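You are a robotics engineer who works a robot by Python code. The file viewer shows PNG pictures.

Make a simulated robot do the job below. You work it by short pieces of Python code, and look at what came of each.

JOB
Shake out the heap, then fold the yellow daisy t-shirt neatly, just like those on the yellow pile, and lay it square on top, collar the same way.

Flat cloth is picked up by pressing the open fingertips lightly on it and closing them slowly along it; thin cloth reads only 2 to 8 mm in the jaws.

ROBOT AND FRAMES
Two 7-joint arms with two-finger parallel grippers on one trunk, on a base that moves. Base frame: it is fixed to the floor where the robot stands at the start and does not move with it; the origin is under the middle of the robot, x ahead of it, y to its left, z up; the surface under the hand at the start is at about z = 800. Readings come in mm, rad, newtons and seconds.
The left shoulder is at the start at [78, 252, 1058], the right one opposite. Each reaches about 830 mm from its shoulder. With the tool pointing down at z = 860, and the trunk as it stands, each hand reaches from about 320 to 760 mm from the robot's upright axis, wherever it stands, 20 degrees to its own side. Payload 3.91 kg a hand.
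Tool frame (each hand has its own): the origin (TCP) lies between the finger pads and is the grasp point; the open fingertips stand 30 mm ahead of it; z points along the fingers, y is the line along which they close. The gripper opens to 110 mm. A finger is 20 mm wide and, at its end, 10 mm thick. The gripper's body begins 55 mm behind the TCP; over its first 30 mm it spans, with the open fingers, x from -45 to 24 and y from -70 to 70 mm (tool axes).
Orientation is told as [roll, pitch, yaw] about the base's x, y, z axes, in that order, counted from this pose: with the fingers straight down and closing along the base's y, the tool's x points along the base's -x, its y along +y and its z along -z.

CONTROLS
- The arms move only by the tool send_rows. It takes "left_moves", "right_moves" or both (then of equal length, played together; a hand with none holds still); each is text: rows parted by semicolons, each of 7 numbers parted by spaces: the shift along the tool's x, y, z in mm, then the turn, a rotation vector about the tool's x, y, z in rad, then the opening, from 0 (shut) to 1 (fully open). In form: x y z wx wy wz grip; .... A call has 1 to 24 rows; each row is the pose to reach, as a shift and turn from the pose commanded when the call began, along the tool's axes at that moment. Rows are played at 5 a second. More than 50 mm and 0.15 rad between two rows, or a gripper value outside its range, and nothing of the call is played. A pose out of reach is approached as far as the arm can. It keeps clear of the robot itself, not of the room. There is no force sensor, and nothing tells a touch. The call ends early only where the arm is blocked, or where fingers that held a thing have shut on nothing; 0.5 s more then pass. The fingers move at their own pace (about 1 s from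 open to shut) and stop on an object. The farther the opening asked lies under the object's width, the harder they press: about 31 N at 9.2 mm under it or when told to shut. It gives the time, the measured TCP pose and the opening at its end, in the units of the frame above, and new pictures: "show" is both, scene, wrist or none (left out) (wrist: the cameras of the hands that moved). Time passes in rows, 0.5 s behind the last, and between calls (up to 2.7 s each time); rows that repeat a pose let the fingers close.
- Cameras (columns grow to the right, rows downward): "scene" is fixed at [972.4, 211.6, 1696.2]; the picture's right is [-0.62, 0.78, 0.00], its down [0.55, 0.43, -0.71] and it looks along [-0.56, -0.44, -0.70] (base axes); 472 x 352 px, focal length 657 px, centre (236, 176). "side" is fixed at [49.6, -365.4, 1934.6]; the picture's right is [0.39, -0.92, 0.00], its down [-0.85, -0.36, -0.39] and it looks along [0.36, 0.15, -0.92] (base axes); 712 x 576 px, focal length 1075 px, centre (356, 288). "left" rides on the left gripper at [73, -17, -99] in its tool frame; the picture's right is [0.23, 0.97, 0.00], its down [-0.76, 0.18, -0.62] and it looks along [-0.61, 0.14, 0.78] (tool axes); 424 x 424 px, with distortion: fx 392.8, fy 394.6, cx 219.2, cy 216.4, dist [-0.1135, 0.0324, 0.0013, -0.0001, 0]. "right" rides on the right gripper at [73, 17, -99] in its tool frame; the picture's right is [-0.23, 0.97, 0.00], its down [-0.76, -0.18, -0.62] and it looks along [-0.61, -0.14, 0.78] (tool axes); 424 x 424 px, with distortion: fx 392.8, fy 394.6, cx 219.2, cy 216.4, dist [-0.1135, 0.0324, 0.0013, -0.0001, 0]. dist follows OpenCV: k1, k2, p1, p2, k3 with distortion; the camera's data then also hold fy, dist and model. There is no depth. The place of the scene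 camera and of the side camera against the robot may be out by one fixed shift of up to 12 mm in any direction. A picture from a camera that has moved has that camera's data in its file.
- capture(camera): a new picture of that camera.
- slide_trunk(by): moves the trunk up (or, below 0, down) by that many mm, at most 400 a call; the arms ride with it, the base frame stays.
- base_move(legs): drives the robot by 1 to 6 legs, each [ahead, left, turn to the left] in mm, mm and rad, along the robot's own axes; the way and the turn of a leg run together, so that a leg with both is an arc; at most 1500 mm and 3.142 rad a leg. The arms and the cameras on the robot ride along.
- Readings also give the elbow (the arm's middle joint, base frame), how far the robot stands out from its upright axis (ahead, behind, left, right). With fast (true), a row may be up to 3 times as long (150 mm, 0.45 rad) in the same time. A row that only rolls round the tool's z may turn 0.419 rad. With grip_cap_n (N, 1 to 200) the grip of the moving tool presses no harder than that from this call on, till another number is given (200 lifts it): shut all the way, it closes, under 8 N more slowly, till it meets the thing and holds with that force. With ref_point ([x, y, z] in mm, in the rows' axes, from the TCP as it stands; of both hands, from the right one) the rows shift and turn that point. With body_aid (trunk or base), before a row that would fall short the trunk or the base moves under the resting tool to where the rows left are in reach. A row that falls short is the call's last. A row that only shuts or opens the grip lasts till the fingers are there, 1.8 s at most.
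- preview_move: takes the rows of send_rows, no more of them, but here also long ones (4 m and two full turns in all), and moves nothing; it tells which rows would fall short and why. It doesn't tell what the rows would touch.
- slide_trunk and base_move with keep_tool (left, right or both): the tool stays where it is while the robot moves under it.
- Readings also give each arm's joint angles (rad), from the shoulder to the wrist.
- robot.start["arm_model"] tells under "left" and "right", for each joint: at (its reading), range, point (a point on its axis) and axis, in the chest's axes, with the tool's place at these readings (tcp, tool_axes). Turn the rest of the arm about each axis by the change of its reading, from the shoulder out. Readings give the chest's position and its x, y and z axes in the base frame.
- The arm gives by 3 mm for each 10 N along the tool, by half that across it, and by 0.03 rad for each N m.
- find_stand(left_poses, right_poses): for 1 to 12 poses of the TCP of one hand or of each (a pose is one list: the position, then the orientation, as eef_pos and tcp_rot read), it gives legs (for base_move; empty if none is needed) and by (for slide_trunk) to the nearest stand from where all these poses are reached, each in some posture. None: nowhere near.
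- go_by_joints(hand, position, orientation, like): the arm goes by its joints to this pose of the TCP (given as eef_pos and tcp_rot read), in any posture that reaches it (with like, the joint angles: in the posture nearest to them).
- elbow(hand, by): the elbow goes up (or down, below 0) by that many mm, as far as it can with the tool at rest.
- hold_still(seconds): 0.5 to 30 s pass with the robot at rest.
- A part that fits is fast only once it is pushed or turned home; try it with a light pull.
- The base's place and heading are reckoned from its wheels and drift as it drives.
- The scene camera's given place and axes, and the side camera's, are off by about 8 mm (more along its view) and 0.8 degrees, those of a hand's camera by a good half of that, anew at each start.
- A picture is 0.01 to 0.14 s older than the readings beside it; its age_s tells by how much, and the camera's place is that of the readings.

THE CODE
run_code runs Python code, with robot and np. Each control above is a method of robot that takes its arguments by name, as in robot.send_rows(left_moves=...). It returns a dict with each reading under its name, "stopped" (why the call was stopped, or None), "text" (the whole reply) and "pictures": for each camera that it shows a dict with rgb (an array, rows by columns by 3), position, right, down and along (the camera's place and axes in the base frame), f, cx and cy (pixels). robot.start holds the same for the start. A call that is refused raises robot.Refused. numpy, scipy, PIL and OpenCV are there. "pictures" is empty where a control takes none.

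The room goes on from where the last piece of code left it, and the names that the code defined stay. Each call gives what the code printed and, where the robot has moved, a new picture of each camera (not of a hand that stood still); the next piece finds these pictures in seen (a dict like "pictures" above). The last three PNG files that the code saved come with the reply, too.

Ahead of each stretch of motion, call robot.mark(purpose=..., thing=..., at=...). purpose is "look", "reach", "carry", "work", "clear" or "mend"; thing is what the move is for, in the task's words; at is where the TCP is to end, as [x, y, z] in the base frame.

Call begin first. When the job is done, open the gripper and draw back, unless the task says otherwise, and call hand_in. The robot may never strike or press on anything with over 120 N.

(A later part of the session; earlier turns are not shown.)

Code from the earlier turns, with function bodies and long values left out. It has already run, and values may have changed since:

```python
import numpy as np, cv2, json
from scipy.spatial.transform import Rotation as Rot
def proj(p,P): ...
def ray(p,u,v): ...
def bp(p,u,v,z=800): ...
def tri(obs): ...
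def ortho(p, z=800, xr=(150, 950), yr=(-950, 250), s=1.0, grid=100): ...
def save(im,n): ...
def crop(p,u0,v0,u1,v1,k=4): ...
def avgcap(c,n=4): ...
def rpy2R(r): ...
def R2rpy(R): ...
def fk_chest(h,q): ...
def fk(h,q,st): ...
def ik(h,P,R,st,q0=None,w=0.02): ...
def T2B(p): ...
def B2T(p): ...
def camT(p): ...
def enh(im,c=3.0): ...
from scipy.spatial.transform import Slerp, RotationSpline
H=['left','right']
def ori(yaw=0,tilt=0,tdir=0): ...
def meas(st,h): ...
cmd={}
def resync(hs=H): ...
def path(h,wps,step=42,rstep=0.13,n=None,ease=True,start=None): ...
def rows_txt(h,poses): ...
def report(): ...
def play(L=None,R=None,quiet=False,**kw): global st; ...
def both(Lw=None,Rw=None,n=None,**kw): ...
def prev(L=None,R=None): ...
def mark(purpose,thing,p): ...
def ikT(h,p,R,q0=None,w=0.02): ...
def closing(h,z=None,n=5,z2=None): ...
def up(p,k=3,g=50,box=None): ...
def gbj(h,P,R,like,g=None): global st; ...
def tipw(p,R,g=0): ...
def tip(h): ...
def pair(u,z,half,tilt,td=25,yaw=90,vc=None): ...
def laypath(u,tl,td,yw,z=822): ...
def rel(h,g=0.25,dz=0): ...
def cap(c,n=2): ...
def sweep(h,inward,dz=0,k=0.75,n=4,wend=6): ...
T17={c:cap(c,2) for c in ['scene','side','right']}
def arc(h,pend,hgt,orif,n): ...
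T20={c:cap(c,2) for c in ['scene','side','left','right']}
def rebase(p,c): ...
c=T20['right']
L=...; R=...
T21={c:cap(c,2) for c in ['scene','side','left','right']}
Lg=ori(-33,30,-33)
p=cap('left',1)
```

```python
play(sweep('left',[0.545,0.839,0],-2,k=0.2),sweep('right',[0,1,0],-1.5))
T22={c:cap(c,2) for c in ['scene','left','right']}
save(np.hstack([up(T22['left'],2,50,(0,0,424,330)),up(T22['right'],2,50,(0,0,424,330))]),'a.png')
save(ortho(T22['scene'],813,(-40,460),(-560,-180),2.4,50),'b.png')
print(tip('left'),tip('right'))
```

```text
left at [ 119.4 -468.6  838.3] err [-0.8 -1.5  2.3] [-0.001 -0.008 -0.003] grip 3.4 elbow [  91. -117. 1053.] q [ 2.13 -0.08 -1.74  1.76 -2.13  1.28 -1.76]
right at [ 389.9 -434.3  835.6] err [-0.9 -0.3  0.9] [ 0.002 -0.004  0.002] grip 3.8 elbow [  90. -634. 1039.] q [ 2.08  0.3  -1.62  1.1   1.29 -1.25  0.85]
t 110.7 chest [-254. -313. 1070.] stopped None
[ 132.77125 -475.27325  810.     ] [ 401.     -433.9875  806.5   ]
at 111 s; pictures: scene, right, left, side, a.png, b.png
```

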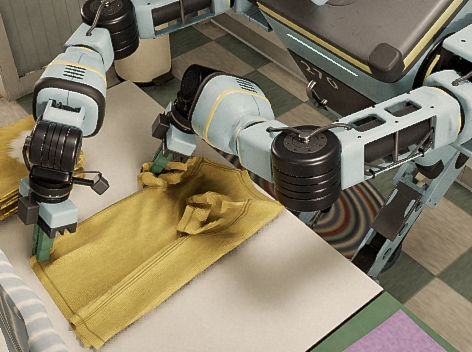

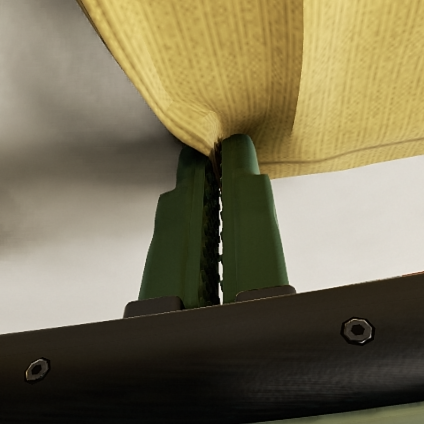

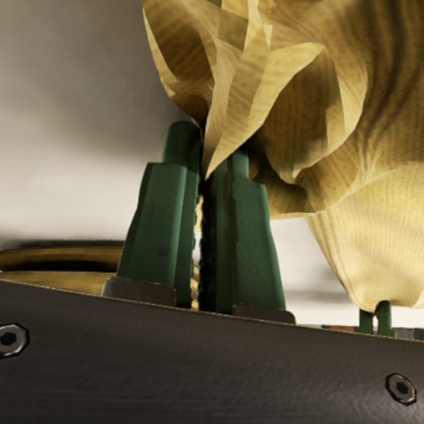

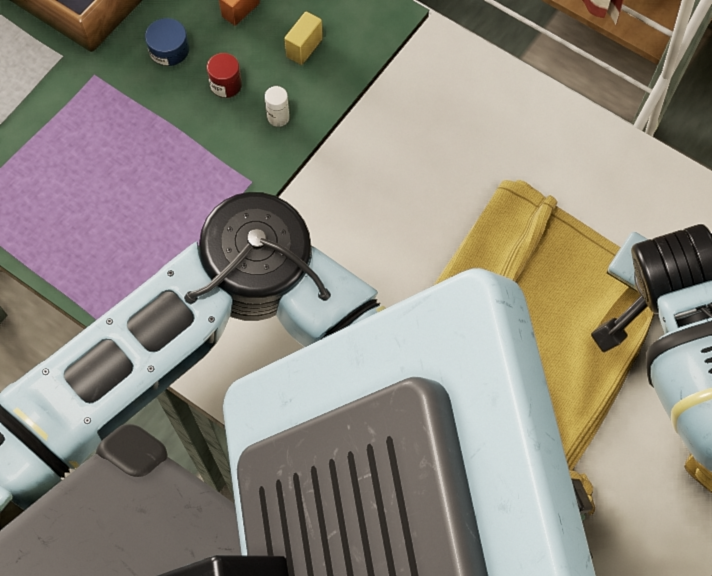

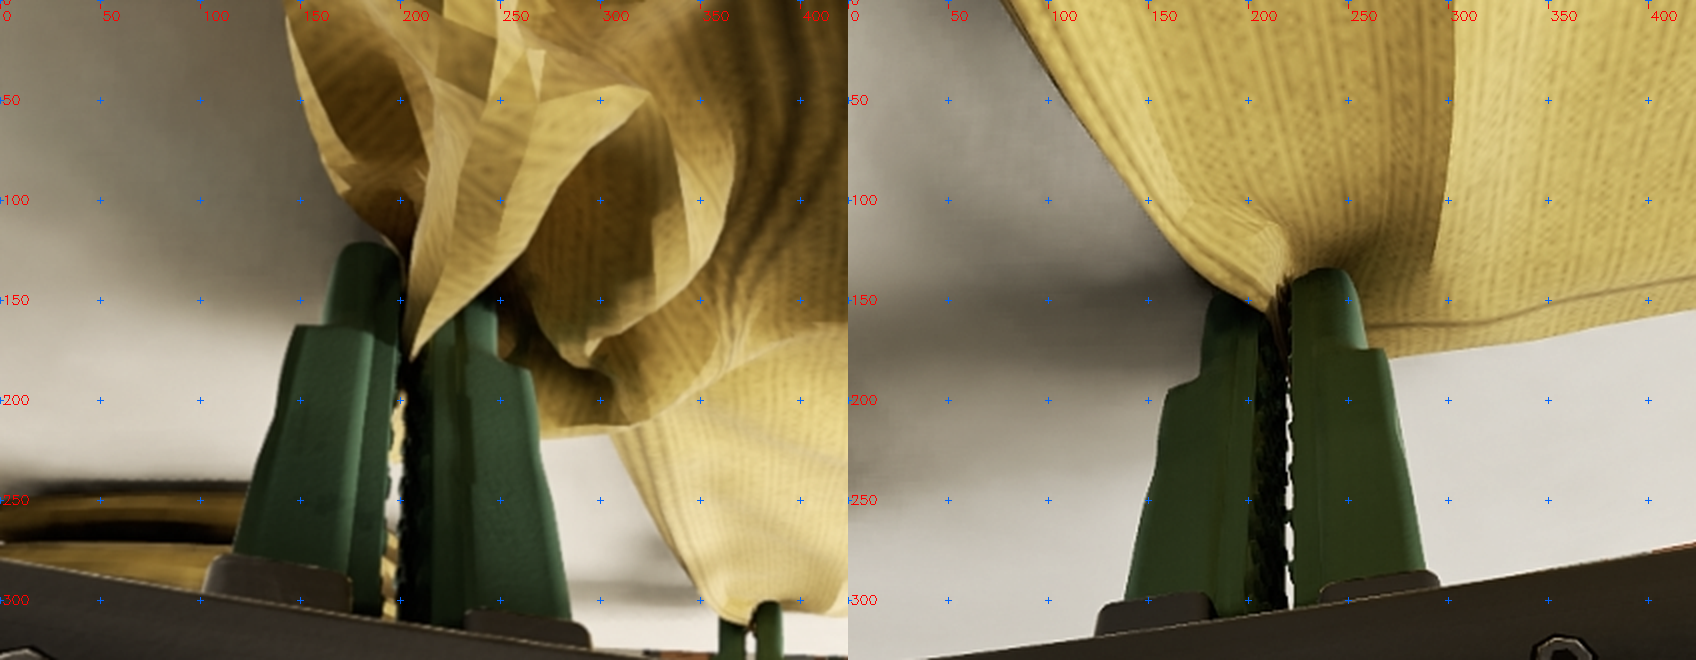

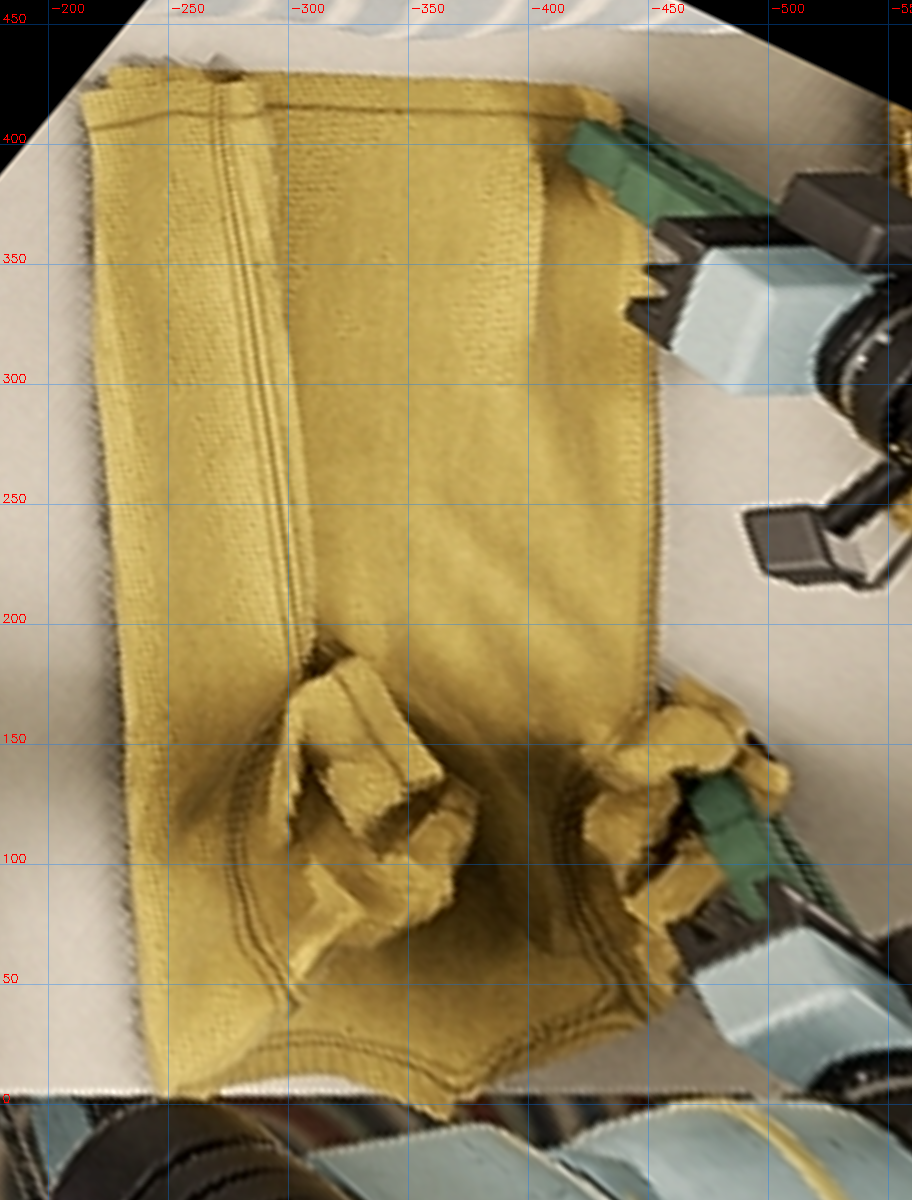

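```python
def arc2(a,b,hgt,orif,n,ease0=True):
    a=np.asarray(a,float); b=np.asarray(b,float); out=[]
    for i in range(1,n+1):
        s_=i/n; s_=0.5*s_+0.5*(3*s_**2-2*s_**3); th=np.pi*s_; f=(1-np.cos(th))/2
        out.append(tipw(a+(b-a)*f+[0,0,hgt*np.sin(th)],orif(s_),0))
    return out
Lp=[tipw([128,-487,822],ori(-38,30,-38)),tipw([120,-505,828],ori(-43,30,-43)),tipw([114,-519,832],ori(-48,30,-48))]
n=16
Lp+=arc2([114,-519,832],[104,-315,836],88,lambda s_:ori(-48+93*s_,30-4*s_+12*np.sin(np.pi*s_),-48+93*s_),n)
a=tip('right')
Rp=[tipw(a+[0,0,dz],ori(0,20,0)) for dz in (3,5,7)]+arc2(a+[0,0,7],[397,-351,819],32,lambda s_:ori(2*s_,20+2*s_,0),n)
prev(Lp,Rp)
mark('work','fold the right side of the t-shirt in',Lp[-1][0])
play(Lp,Rp)
T23={c:cap(c,2) for c in ['scene','side','left','right']}
save(np.hstack([up(T23['left'],2,50,(0,0,424,330)),up(T23['right'],2,50,(0,0,424,330))]),'a.png')
save(np.hstack([ortho(T23[c],815,(-40,460),(-520,-180),2.2,50) for c in ['scene','side']]),'b.png')
```

```text
every row is in reach
left at [  94.2 -324.9  862.9] err [-0.5 -0.6 -0.1] [-0.002 -0.003 -0.004] grip 3.4 elbow [  91.  -91. 1116.] q [ 2.33 -0.   -1.81  1.9  -1.67  1.69 -0.48]
right at [ 385.4 -351.3  846.9] err [-0.4 -0.3  0.1] [0.005 0.002 0.   ] grip 3.8 elbow [  98. -571. 1047.] q [ 2.11  0.11 -1.64  0.99  1.28 -1.25  0.91]
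t 115.0 chest [-254. -313. 1069.] stopped None
at 115 s; pictures: scene, right, left, side, a.png, b.png
```

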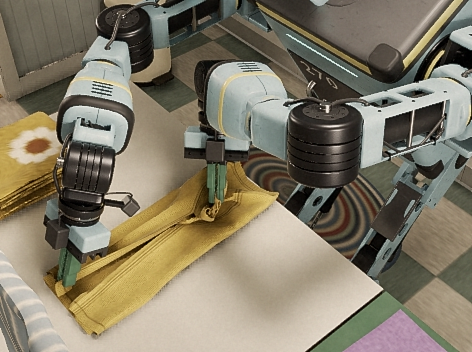

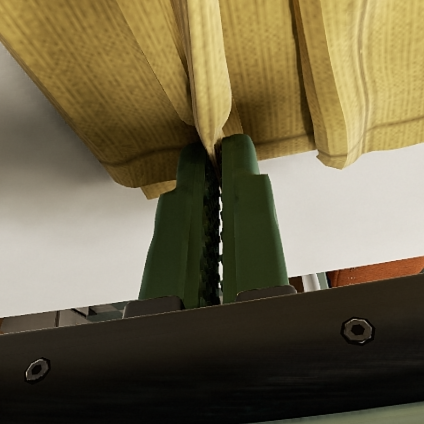

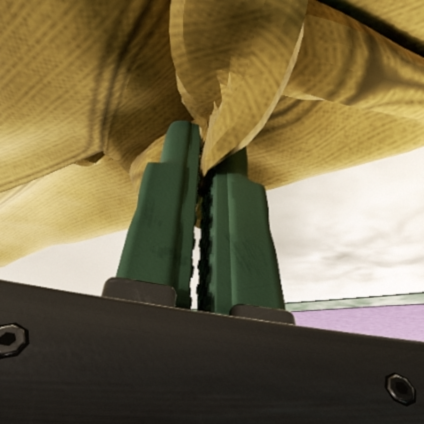

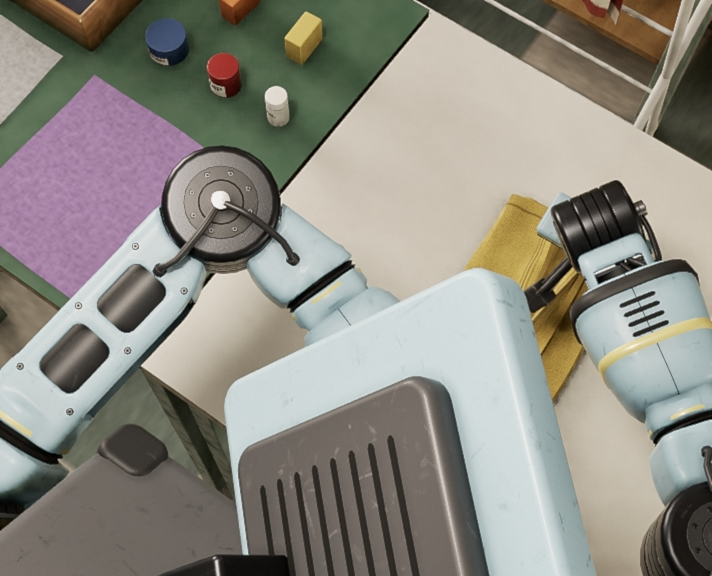

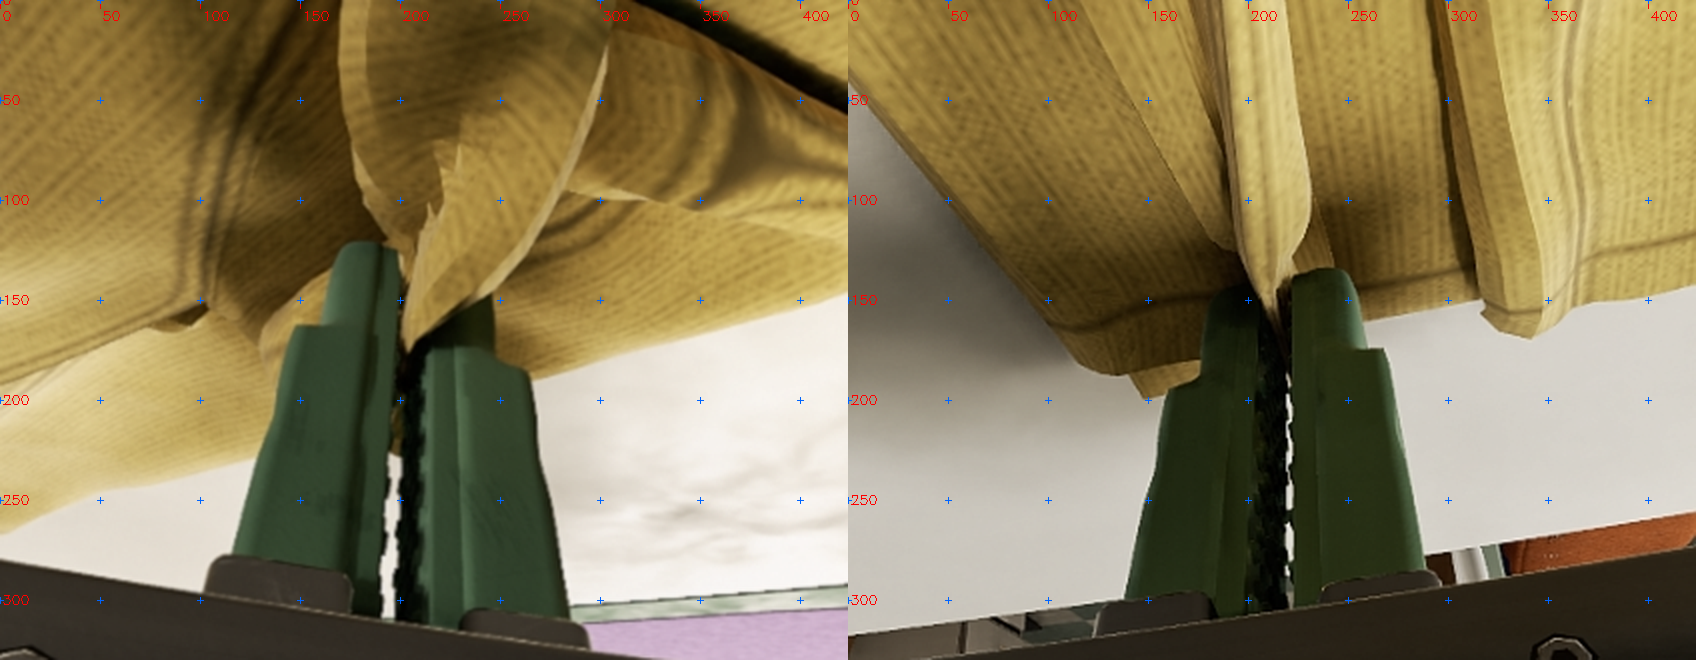

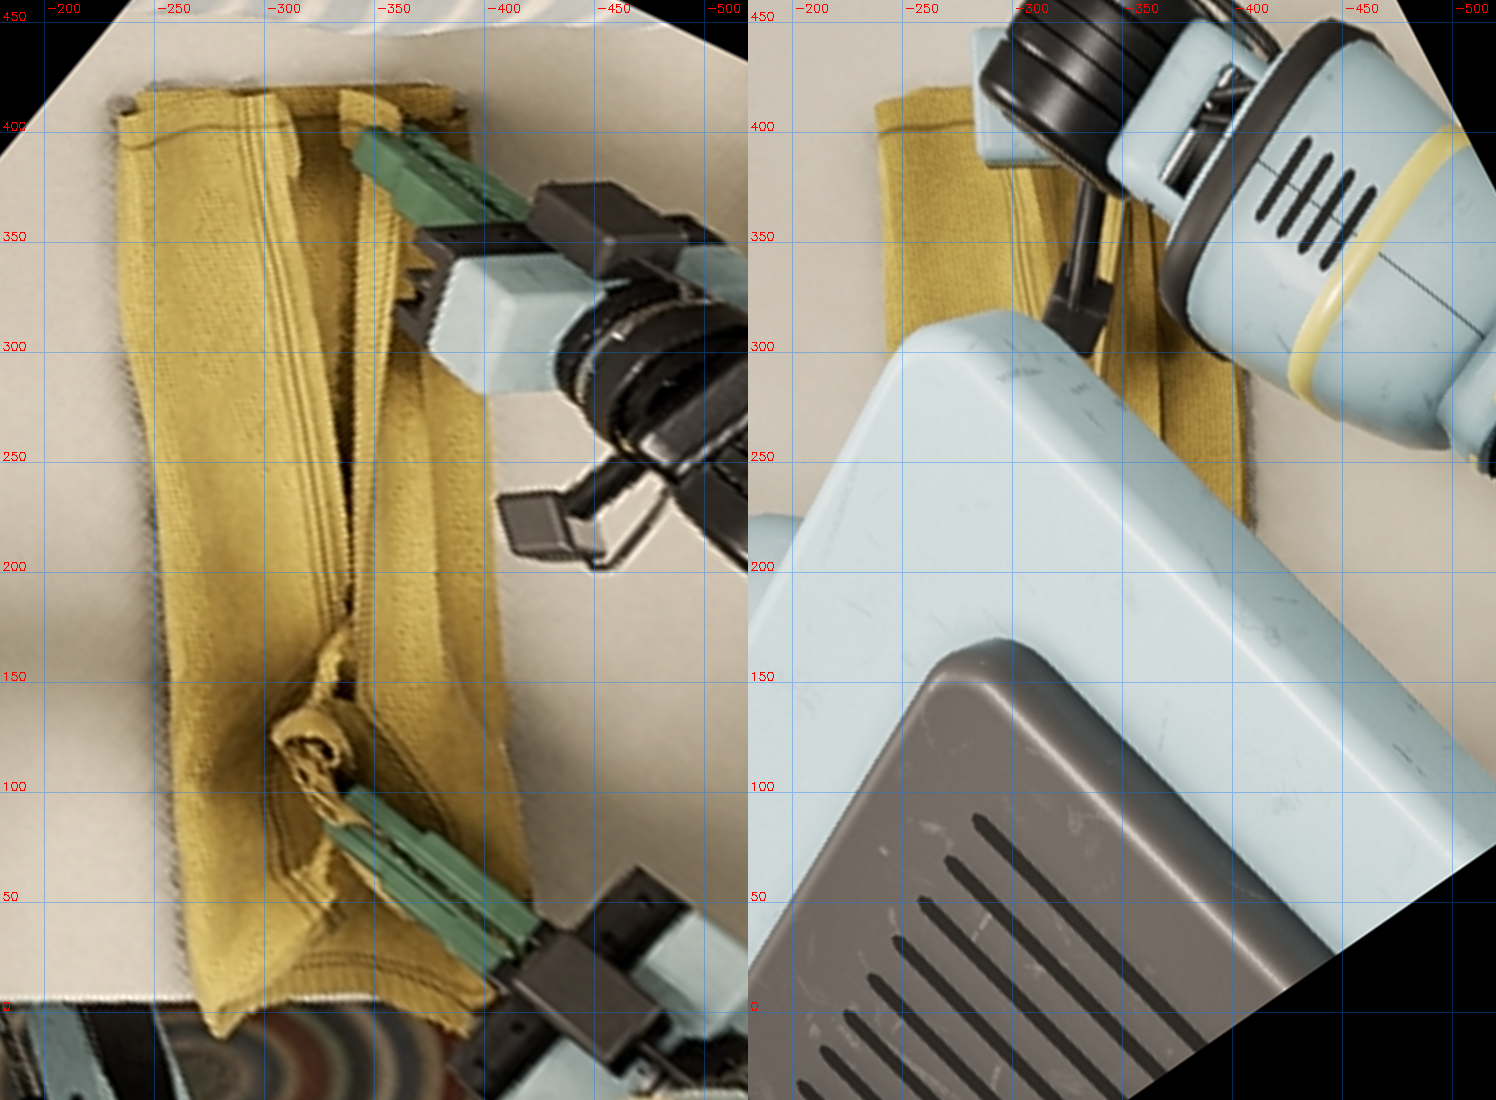

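```python
RR=cmd['right'][1]
Lw=[tipw([104,-345,868],ori(32,30,32)),tipw([105,-390,892],ori(10,36,10)),tipw([106,-428,888],ori(-3,38,-3)),tipw([105,-398,888],ori(12,36,12)),tipw([104,-362,866],ori(32,30,32)),tipw([103,-338,836],ori(45,26,45))]
Rw=[tipw([397,-368,836],RR),tipw([398,-388,843],RR),tipw([399,-406,840],RR),tipw([398,-394,838],RR),tipw([398,-382,830],RR),tipw([397,-374,819],RR)]
def viaw(h,W,k):
    out=[]; a=cmd[h]
    for w in W:
        sl=Slerp([0,1],Rot.from_matrix([a[1],w[1]]))
        for i in range(1,k+1): f=i/k; out.append((a[0]+(w[0]-a[0])*f,sl(f).as_matrix(),a[2]+(w[2]-a[2])*f))
        a=w
    return out
Lp=viaw('left',Lw,3); Rp=viaw('right',Rw,3)
prev(Lp,Rp)
mark('mend','fold the right side of the t-shirt in, to the width of the pile',Lp[-1][0])
play(Lp,Rp)
T24={c:cap(c,2) for c in ['scene','side','left','right']}
save(np.hstack([up(T24['left'],2,50,(0,0,424,330)),up(T24['right'],2,50,(0,0,424,330))]),'a.png')
save(np.hstack([ortho(T24[c],815,(-40,460),(-520,-180),2.2,50) for c in ['scene','side']]),'b.png')
```

```text
every row is in reach
left at [  93.5 -348.4  862.5] err [-0.2 -1.1 -0.5] [-0.001  0.001  0.004] grip 3.1 elbow [  90. -111. 1102.] q [ 2.29 -0.06 -1.77  1.82 -1.68  1.74 -0.49]
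right at [ 385.5 -374.6  846.6] err [-0.3 -0.6 -0.2] [-0.002 -0.003 -0.   ] grip 3.8 elbow [  97. -593. 1047.] q [ 2.11  0.18 -1.65  1.06  1.28 -1.25  0.92]
t 119.3 chest [-254. -313. 1068.] stopped None
at 119 s; pictures: scene, right, left, side, a.png, b.png
```

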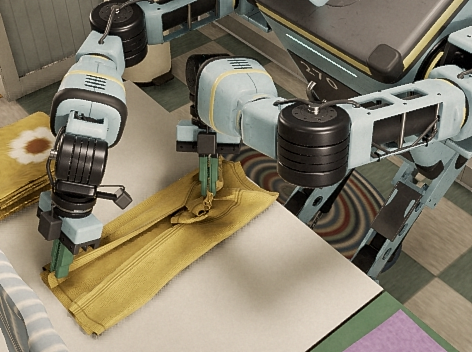

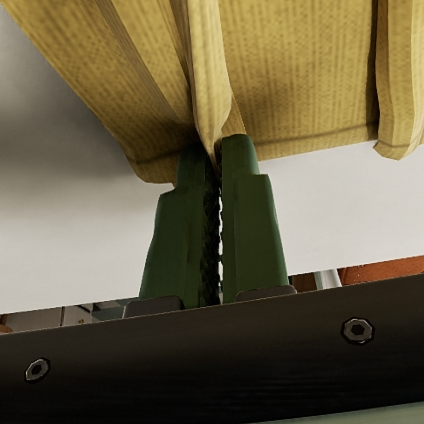

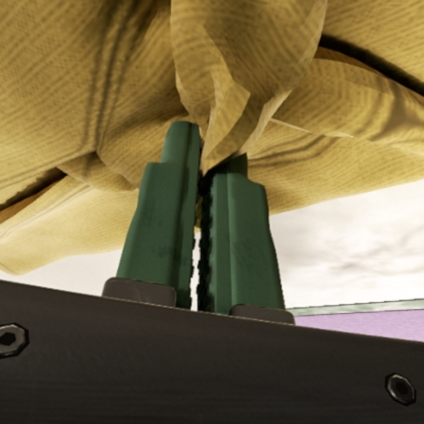

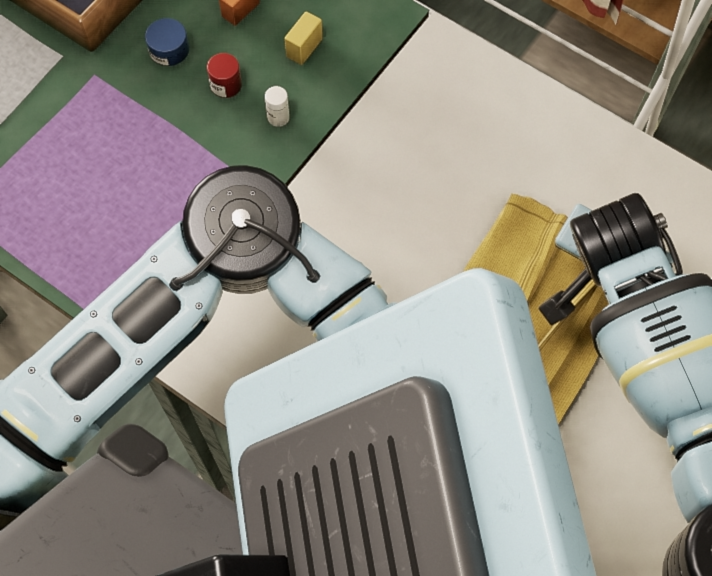

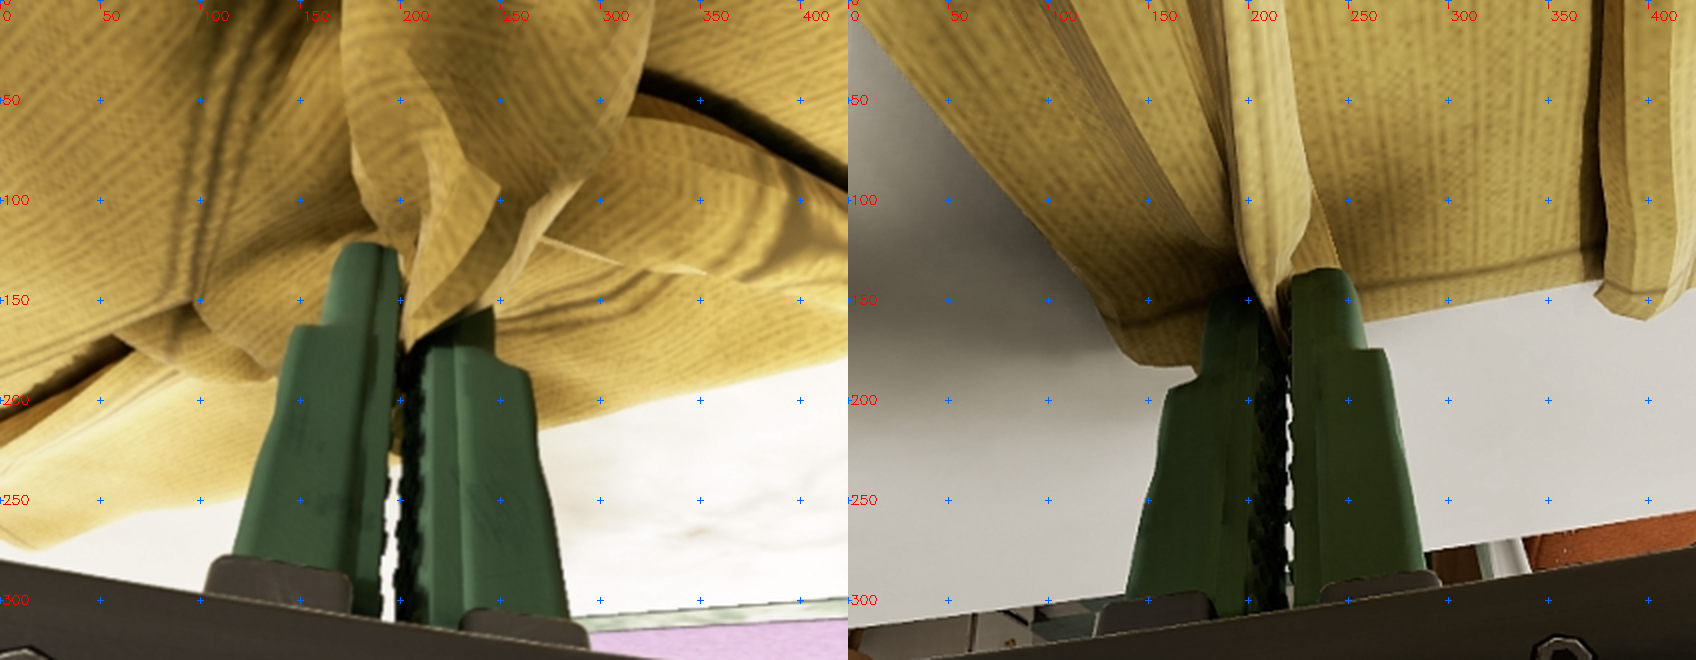

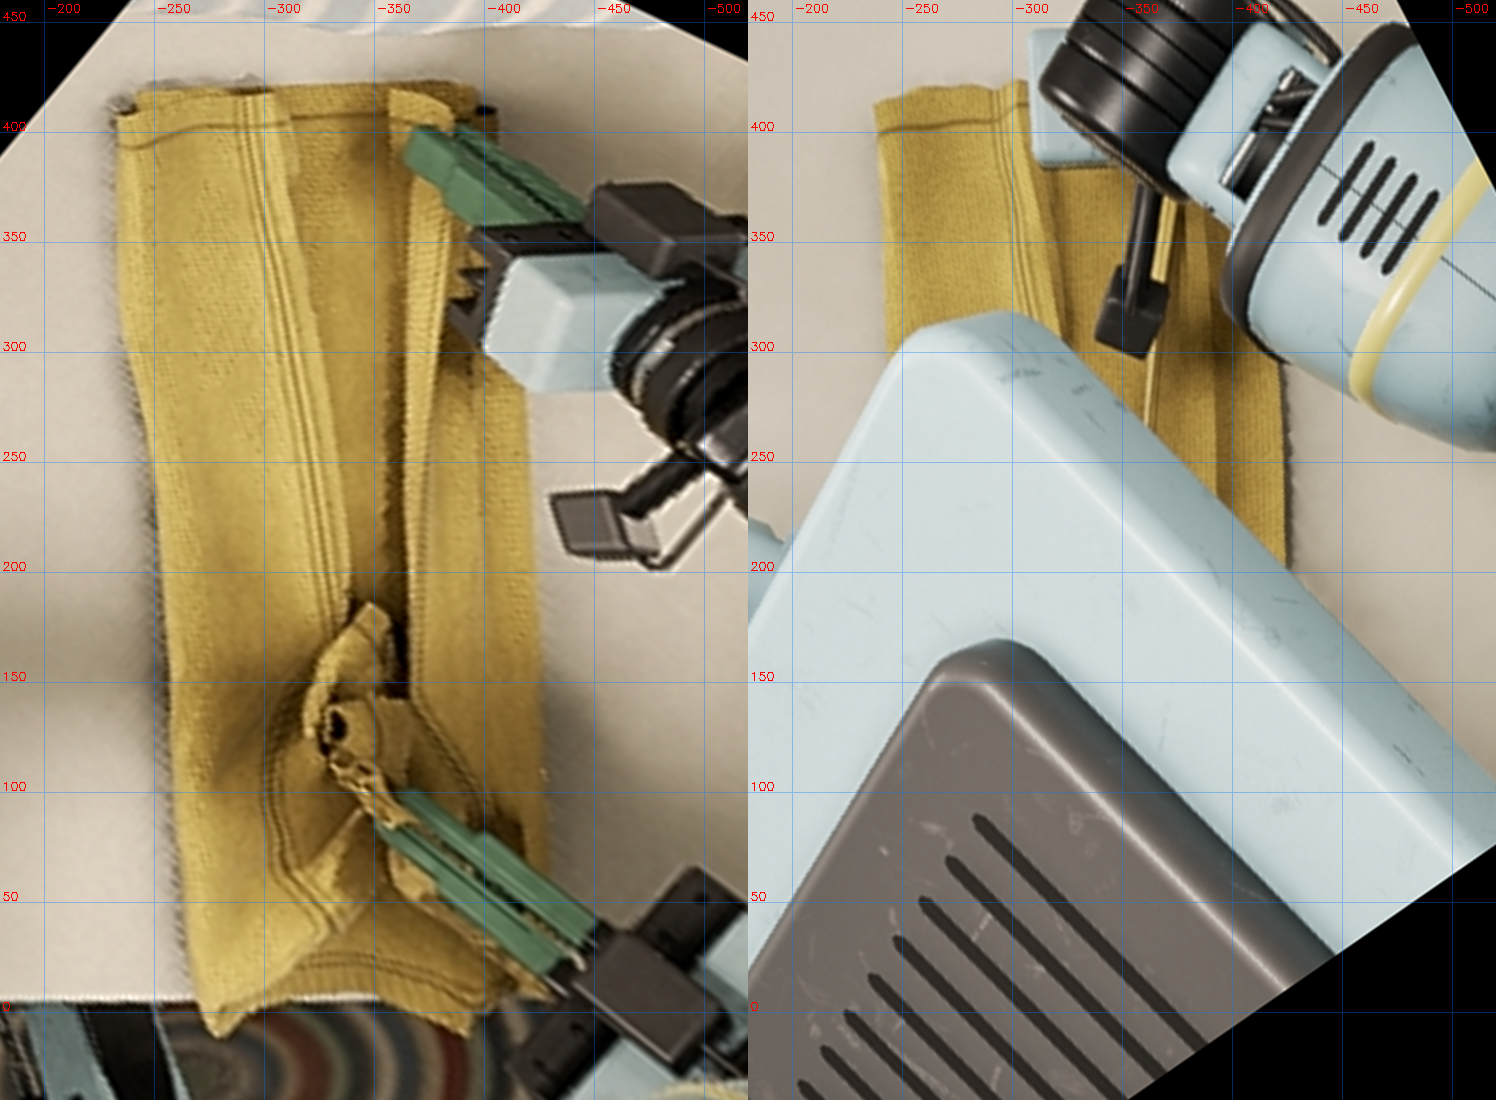

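```python
RL=cmd['left'][1]; RR=cmd['right'][1]
Lp=[tipw([106,-333,832],RL,0),tipw([110,-328,830],RL,0.16),tipw([116,-319,829],RL,0.28),tipw([121,-307,829],RL,0.34),tipw([124,-295,834],RL,0.36)]
Rp=[tipw([397,-372,817],RR,0),tipw([397,-366,817],RR,0.16),tipw([397,-356,818],RR,0.28),tipw([397,-346,820],RR,0.34),tipw([397,-336,826],RR,0.36)]
Lp+=path('left',[tipw([120,-270,885],ori(55,22,45),0.36),([140,-200,955],ori(70,10,0),0.38)],start=Lp[-1],n=8)
Rp+=path('right',[tipw([392,-340,865],ori(10,20,10),0.36),([360,-410,925],ori(45,24,45),0.38)],start=Rp[-1],n=8)
prev(Lp,Rp)
mark('reach','hem corners of the t-shirt',Rp[-1][0])
play(Lp,Rp)
T25={c:cap(c,3) for c in ['scene','side','left','right']}
save(up(T25['scene'],4,50,(20,130,320,352)),'a.png')
save(np.hstack([ortho(T25[c],817,(-40,460),(-500,-180),2.2,50) for c in ['scene','right']]),'b.png')
```

```text
every row is in reach
left at [ 139.4 -200.7  954.8] err [-0.6 -0.7 -0.2] [-0.002 -0.003  0.002] grip 40.8 elbow [  48.  102. 1118.] q [ 2.34  0.6  -1.53  2.07 -1.53  1.61 -0.45]
right at [ 359.9 -410.3  925.3] err [-0.1 -0.3  0.3] [ 0.001 -0.001  0.001] grip 42.2 elbow [  80. -674. 1065.] q [ 2.15  0.42 -1.46  1.26  1.52 -1.26  0.06]
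t 122.3 chest [-254. -313. 1069.] stopped None
at 122 s; pictures: scene, right, left, side, a.png, b.png
```

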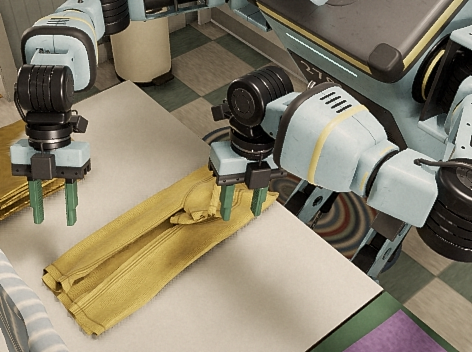

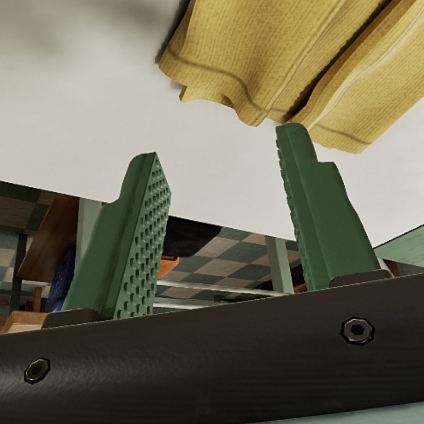

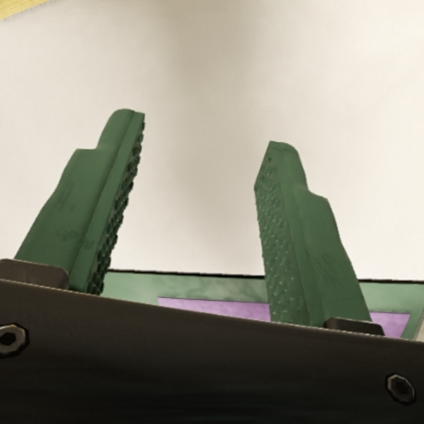

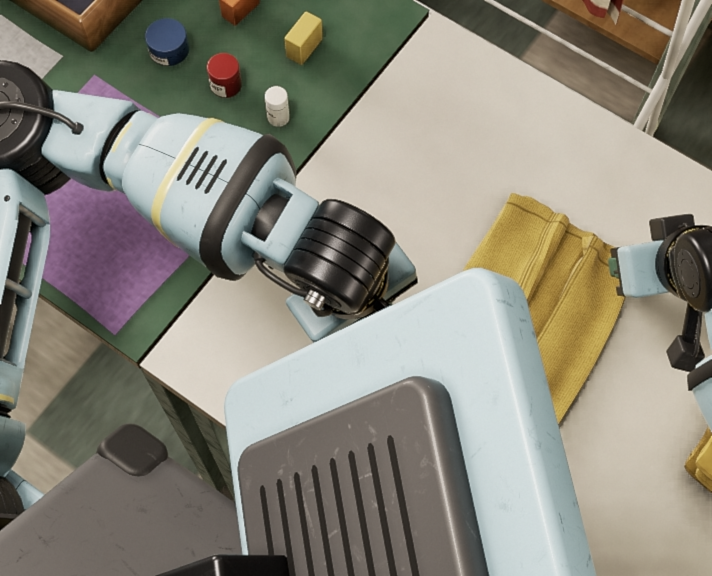

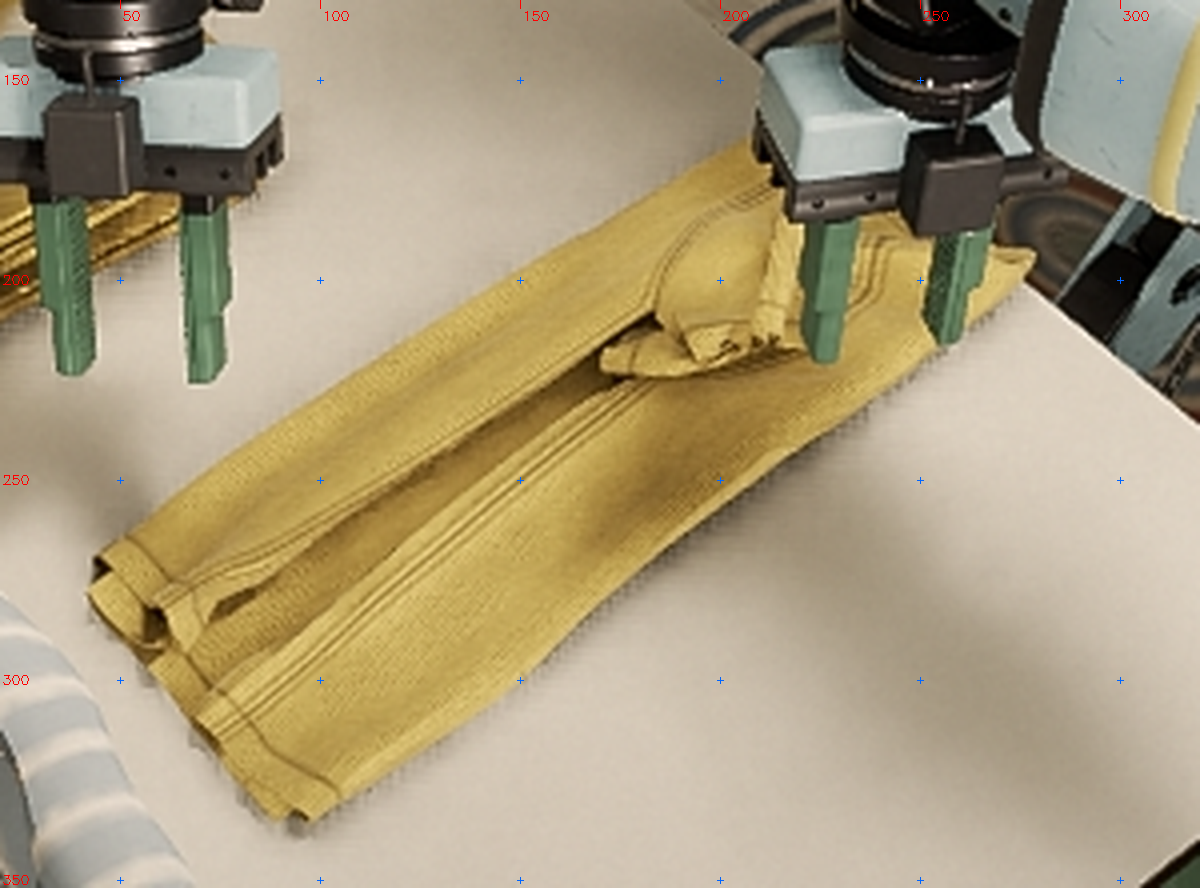

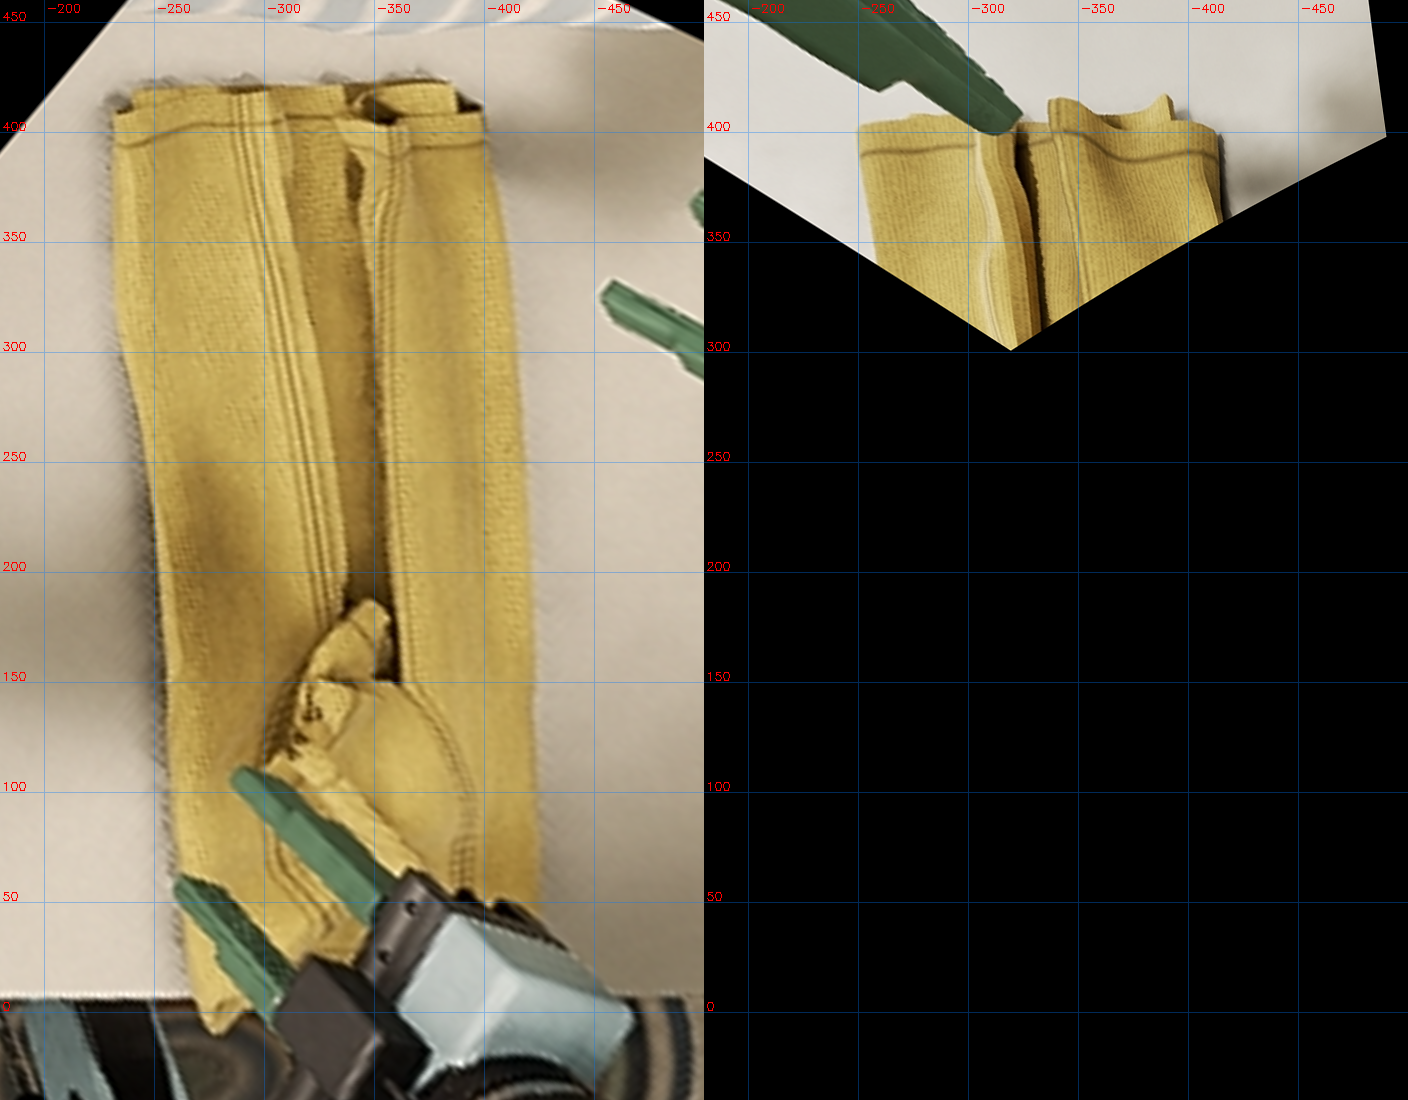

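```python
def lean(R,deg,az):
    a=np.radians(az); return Rot.from_rotvec(np.array([np.sin(a),-np.cos(a),0])*np.radians(deg)).as_matrix()@R
HL=lean(ori(115,30,-65),4,205); HR=lean(ori(65,30,65),4,155)
for h,R_ in zip(H,[HL,HR]): print(h,R_[:,1].round(2),R_[:,2].round(2))
gl=np.array([405,-262,812.]); gr=np.array([407,-383,810.])
print(ikT('left',*tipw(gl,HL)[:2]),ikT('right',*tipw(gr,HR)[:2]))
L,R=both([([300,-215,925],ori(100,20,-50),0.4),tipw(gl+[-2,0,40],HL,0.4)],[tipw(gr+[-2,0,42],HR,0.4)],step=36)
prev(L+[tipw(gl,HL,0.4)],R+[tipw(gr,HR,0.4)])
play(L,R)
T26={c:cap(c,2) for c in ['scene','side','left','right']}
save(np.hstack([up(T26['left'],2,50,(0,0,424,330)),up(T26['right'],2,50,(0,0,424,330))]),'a.png')
save(np.hstack([ortho(T26['left'],814,(340,460),(-320,-200),5,20),ortho(T26['right'],814,(340,460),(-440,-240),5,20)]),'c.png')
```

```text
left [-0.9  -0.42  0.07] [ 0.16 -0.48 -0.86]
right [-0.9   0.42  0.07] [ 0.16  0.48 -0.86]
(array([ 1.98107677,  0.19256362, -1.39169545,  0.74232963, -1.41485428,
        1.169997  , -0.65897292]), np.float64(0.018088699416306392), np.float64(7.260017531293805e-05)) (array([ 1.95606941,  0.23379739, -1.33311421,  0.76220146,  1.68456648,
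       -1.196491  , -0.67751497]), np.float64(0.011133809282340633), np.float64(5.883739533938862e-05))
every row is in reach
left at [ 397.9 -248.4  878. ] err [-0.4 -0.8  0.1] [-0.004 -0.003 -0.002] grip 43.7 elbow [  92.  -18. 1030.] q [ 2.03  0.22 -1.37  0.8  -1.42  1.22 -0.61]
right at [ 399.3 -397.8  877.7] err [-1.  -0.4 -0.2] [ 0.002 -0.002 -0.001] grip 42.2 elbow [  91. -622. 1027.] q [ 2.02  0.26 -1.34  0.83  1.7  -1.24 -0.62]
t 124.6 chest [-254. -313. 1069.] stopped None
at 125 s; pictures: scene, right, left, side, a.png, c.png
```

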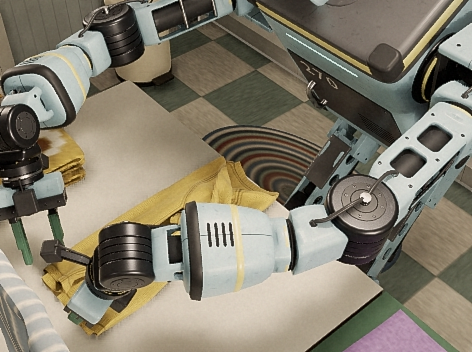

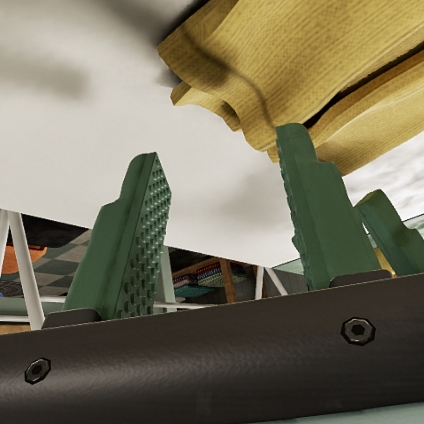

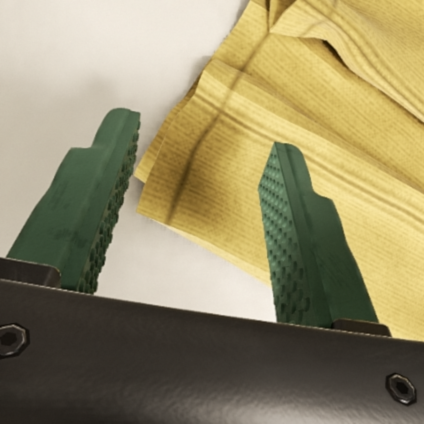

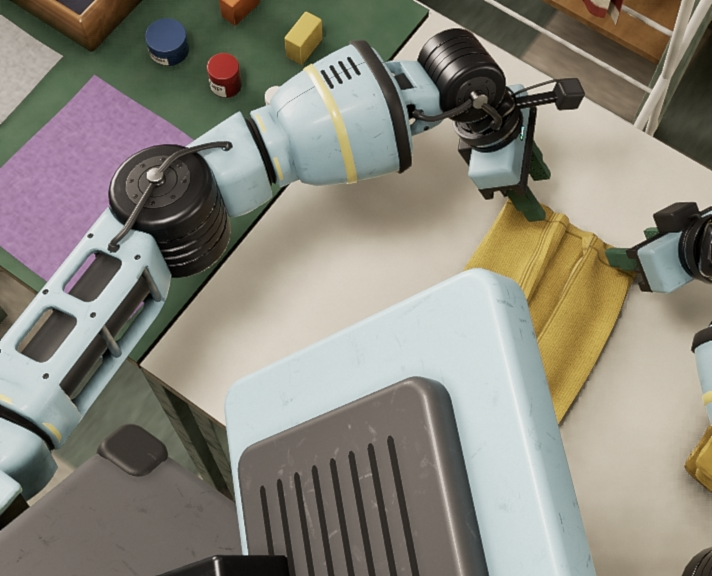

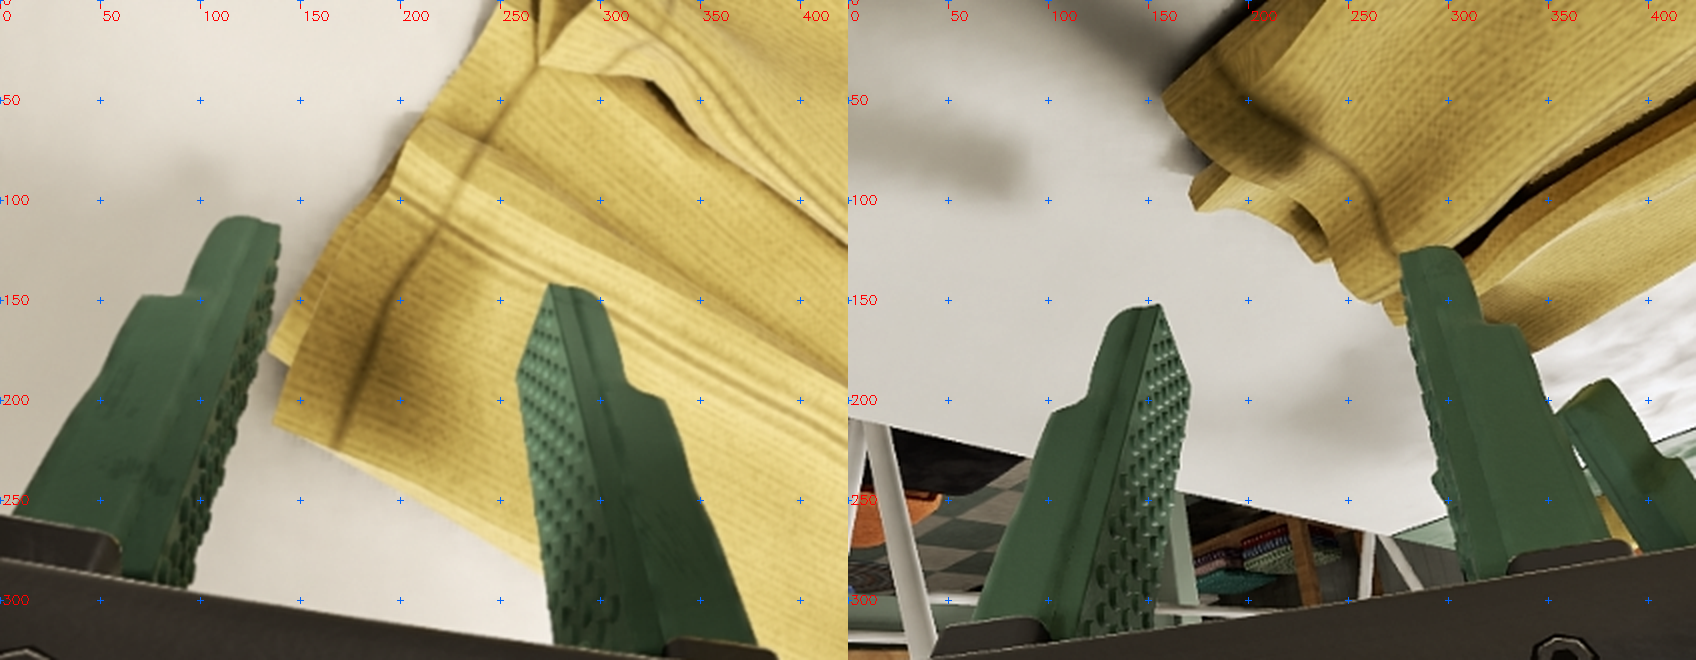

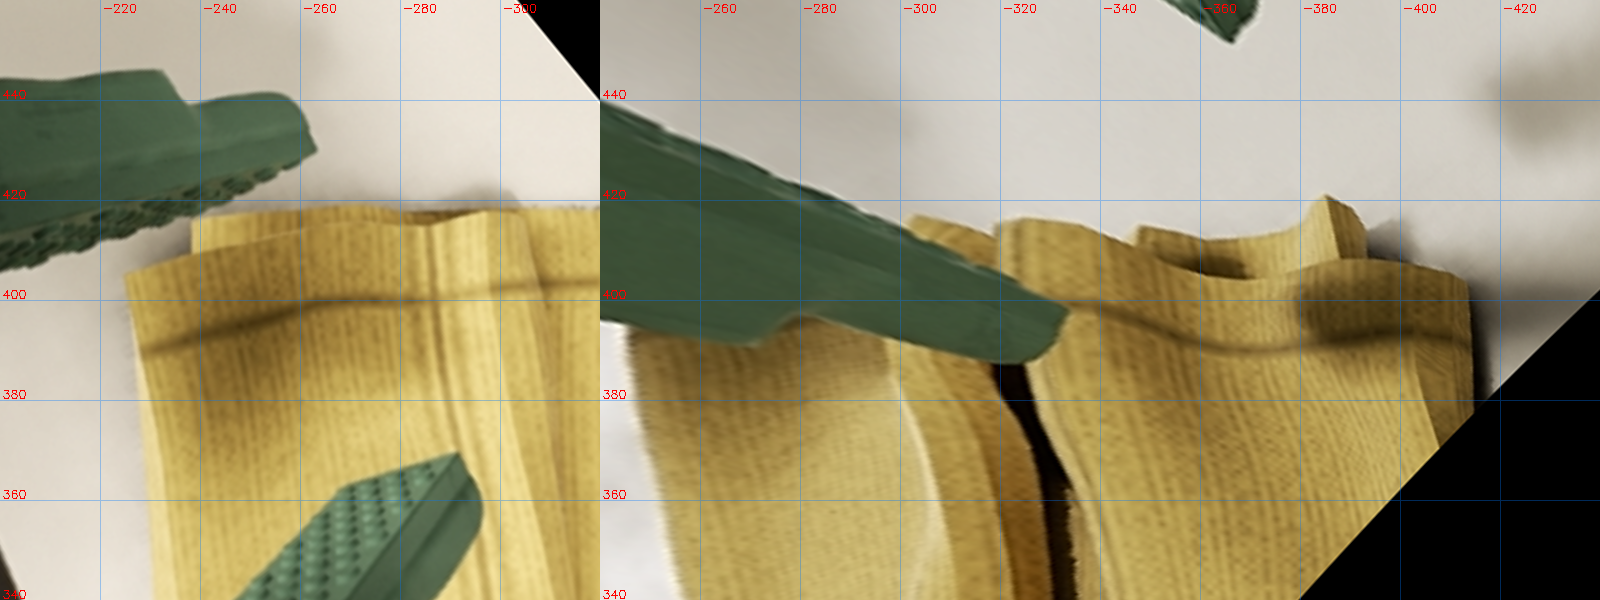

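```python
gl=np.array([404,-253,811.]); gr=np.array([405,-386,808.])
L,R=both([tipw(gl+[0,0,18],HL,0.4),tipw(gl,HL,0.4)],[tipw(gr+[0,0,18],HR,0.4),tipw(gr,HR,0.4)],step=16)
play(L,R)
T27={c:cap(c,1) for c in ['left','right']}
save(np.hstack([up(T27['left'],2,50,(0,0,424,330)),up(T27['right'],2,50,(0,0,424,330))]),'a.png')
```

```text
left at [ 399.  -240.1  838. ] err [-0.3 -1.5  1.1] [-0.004 -0.003 -0.002] grip 43.7 elbow [  90.  -16. 1010.] q [ 1.97  0.22 -1.37  0.77 -1.43  1.18 -0.66]
right at [ 399.9 -401.1  834.3] err [-0.5 -0.8  0.4] [ 0.001 -0.003 -0.003] grip 42.2 elbow [  89. -621. 1007.] q [ 1.96  0.26 -1.37  0.8   1.71 -1.18 -0.66]
t 126.0 chest [-254. -313. 1069.] stopped None
at 126 s; pictures: scene, right, left, side, a.png
```

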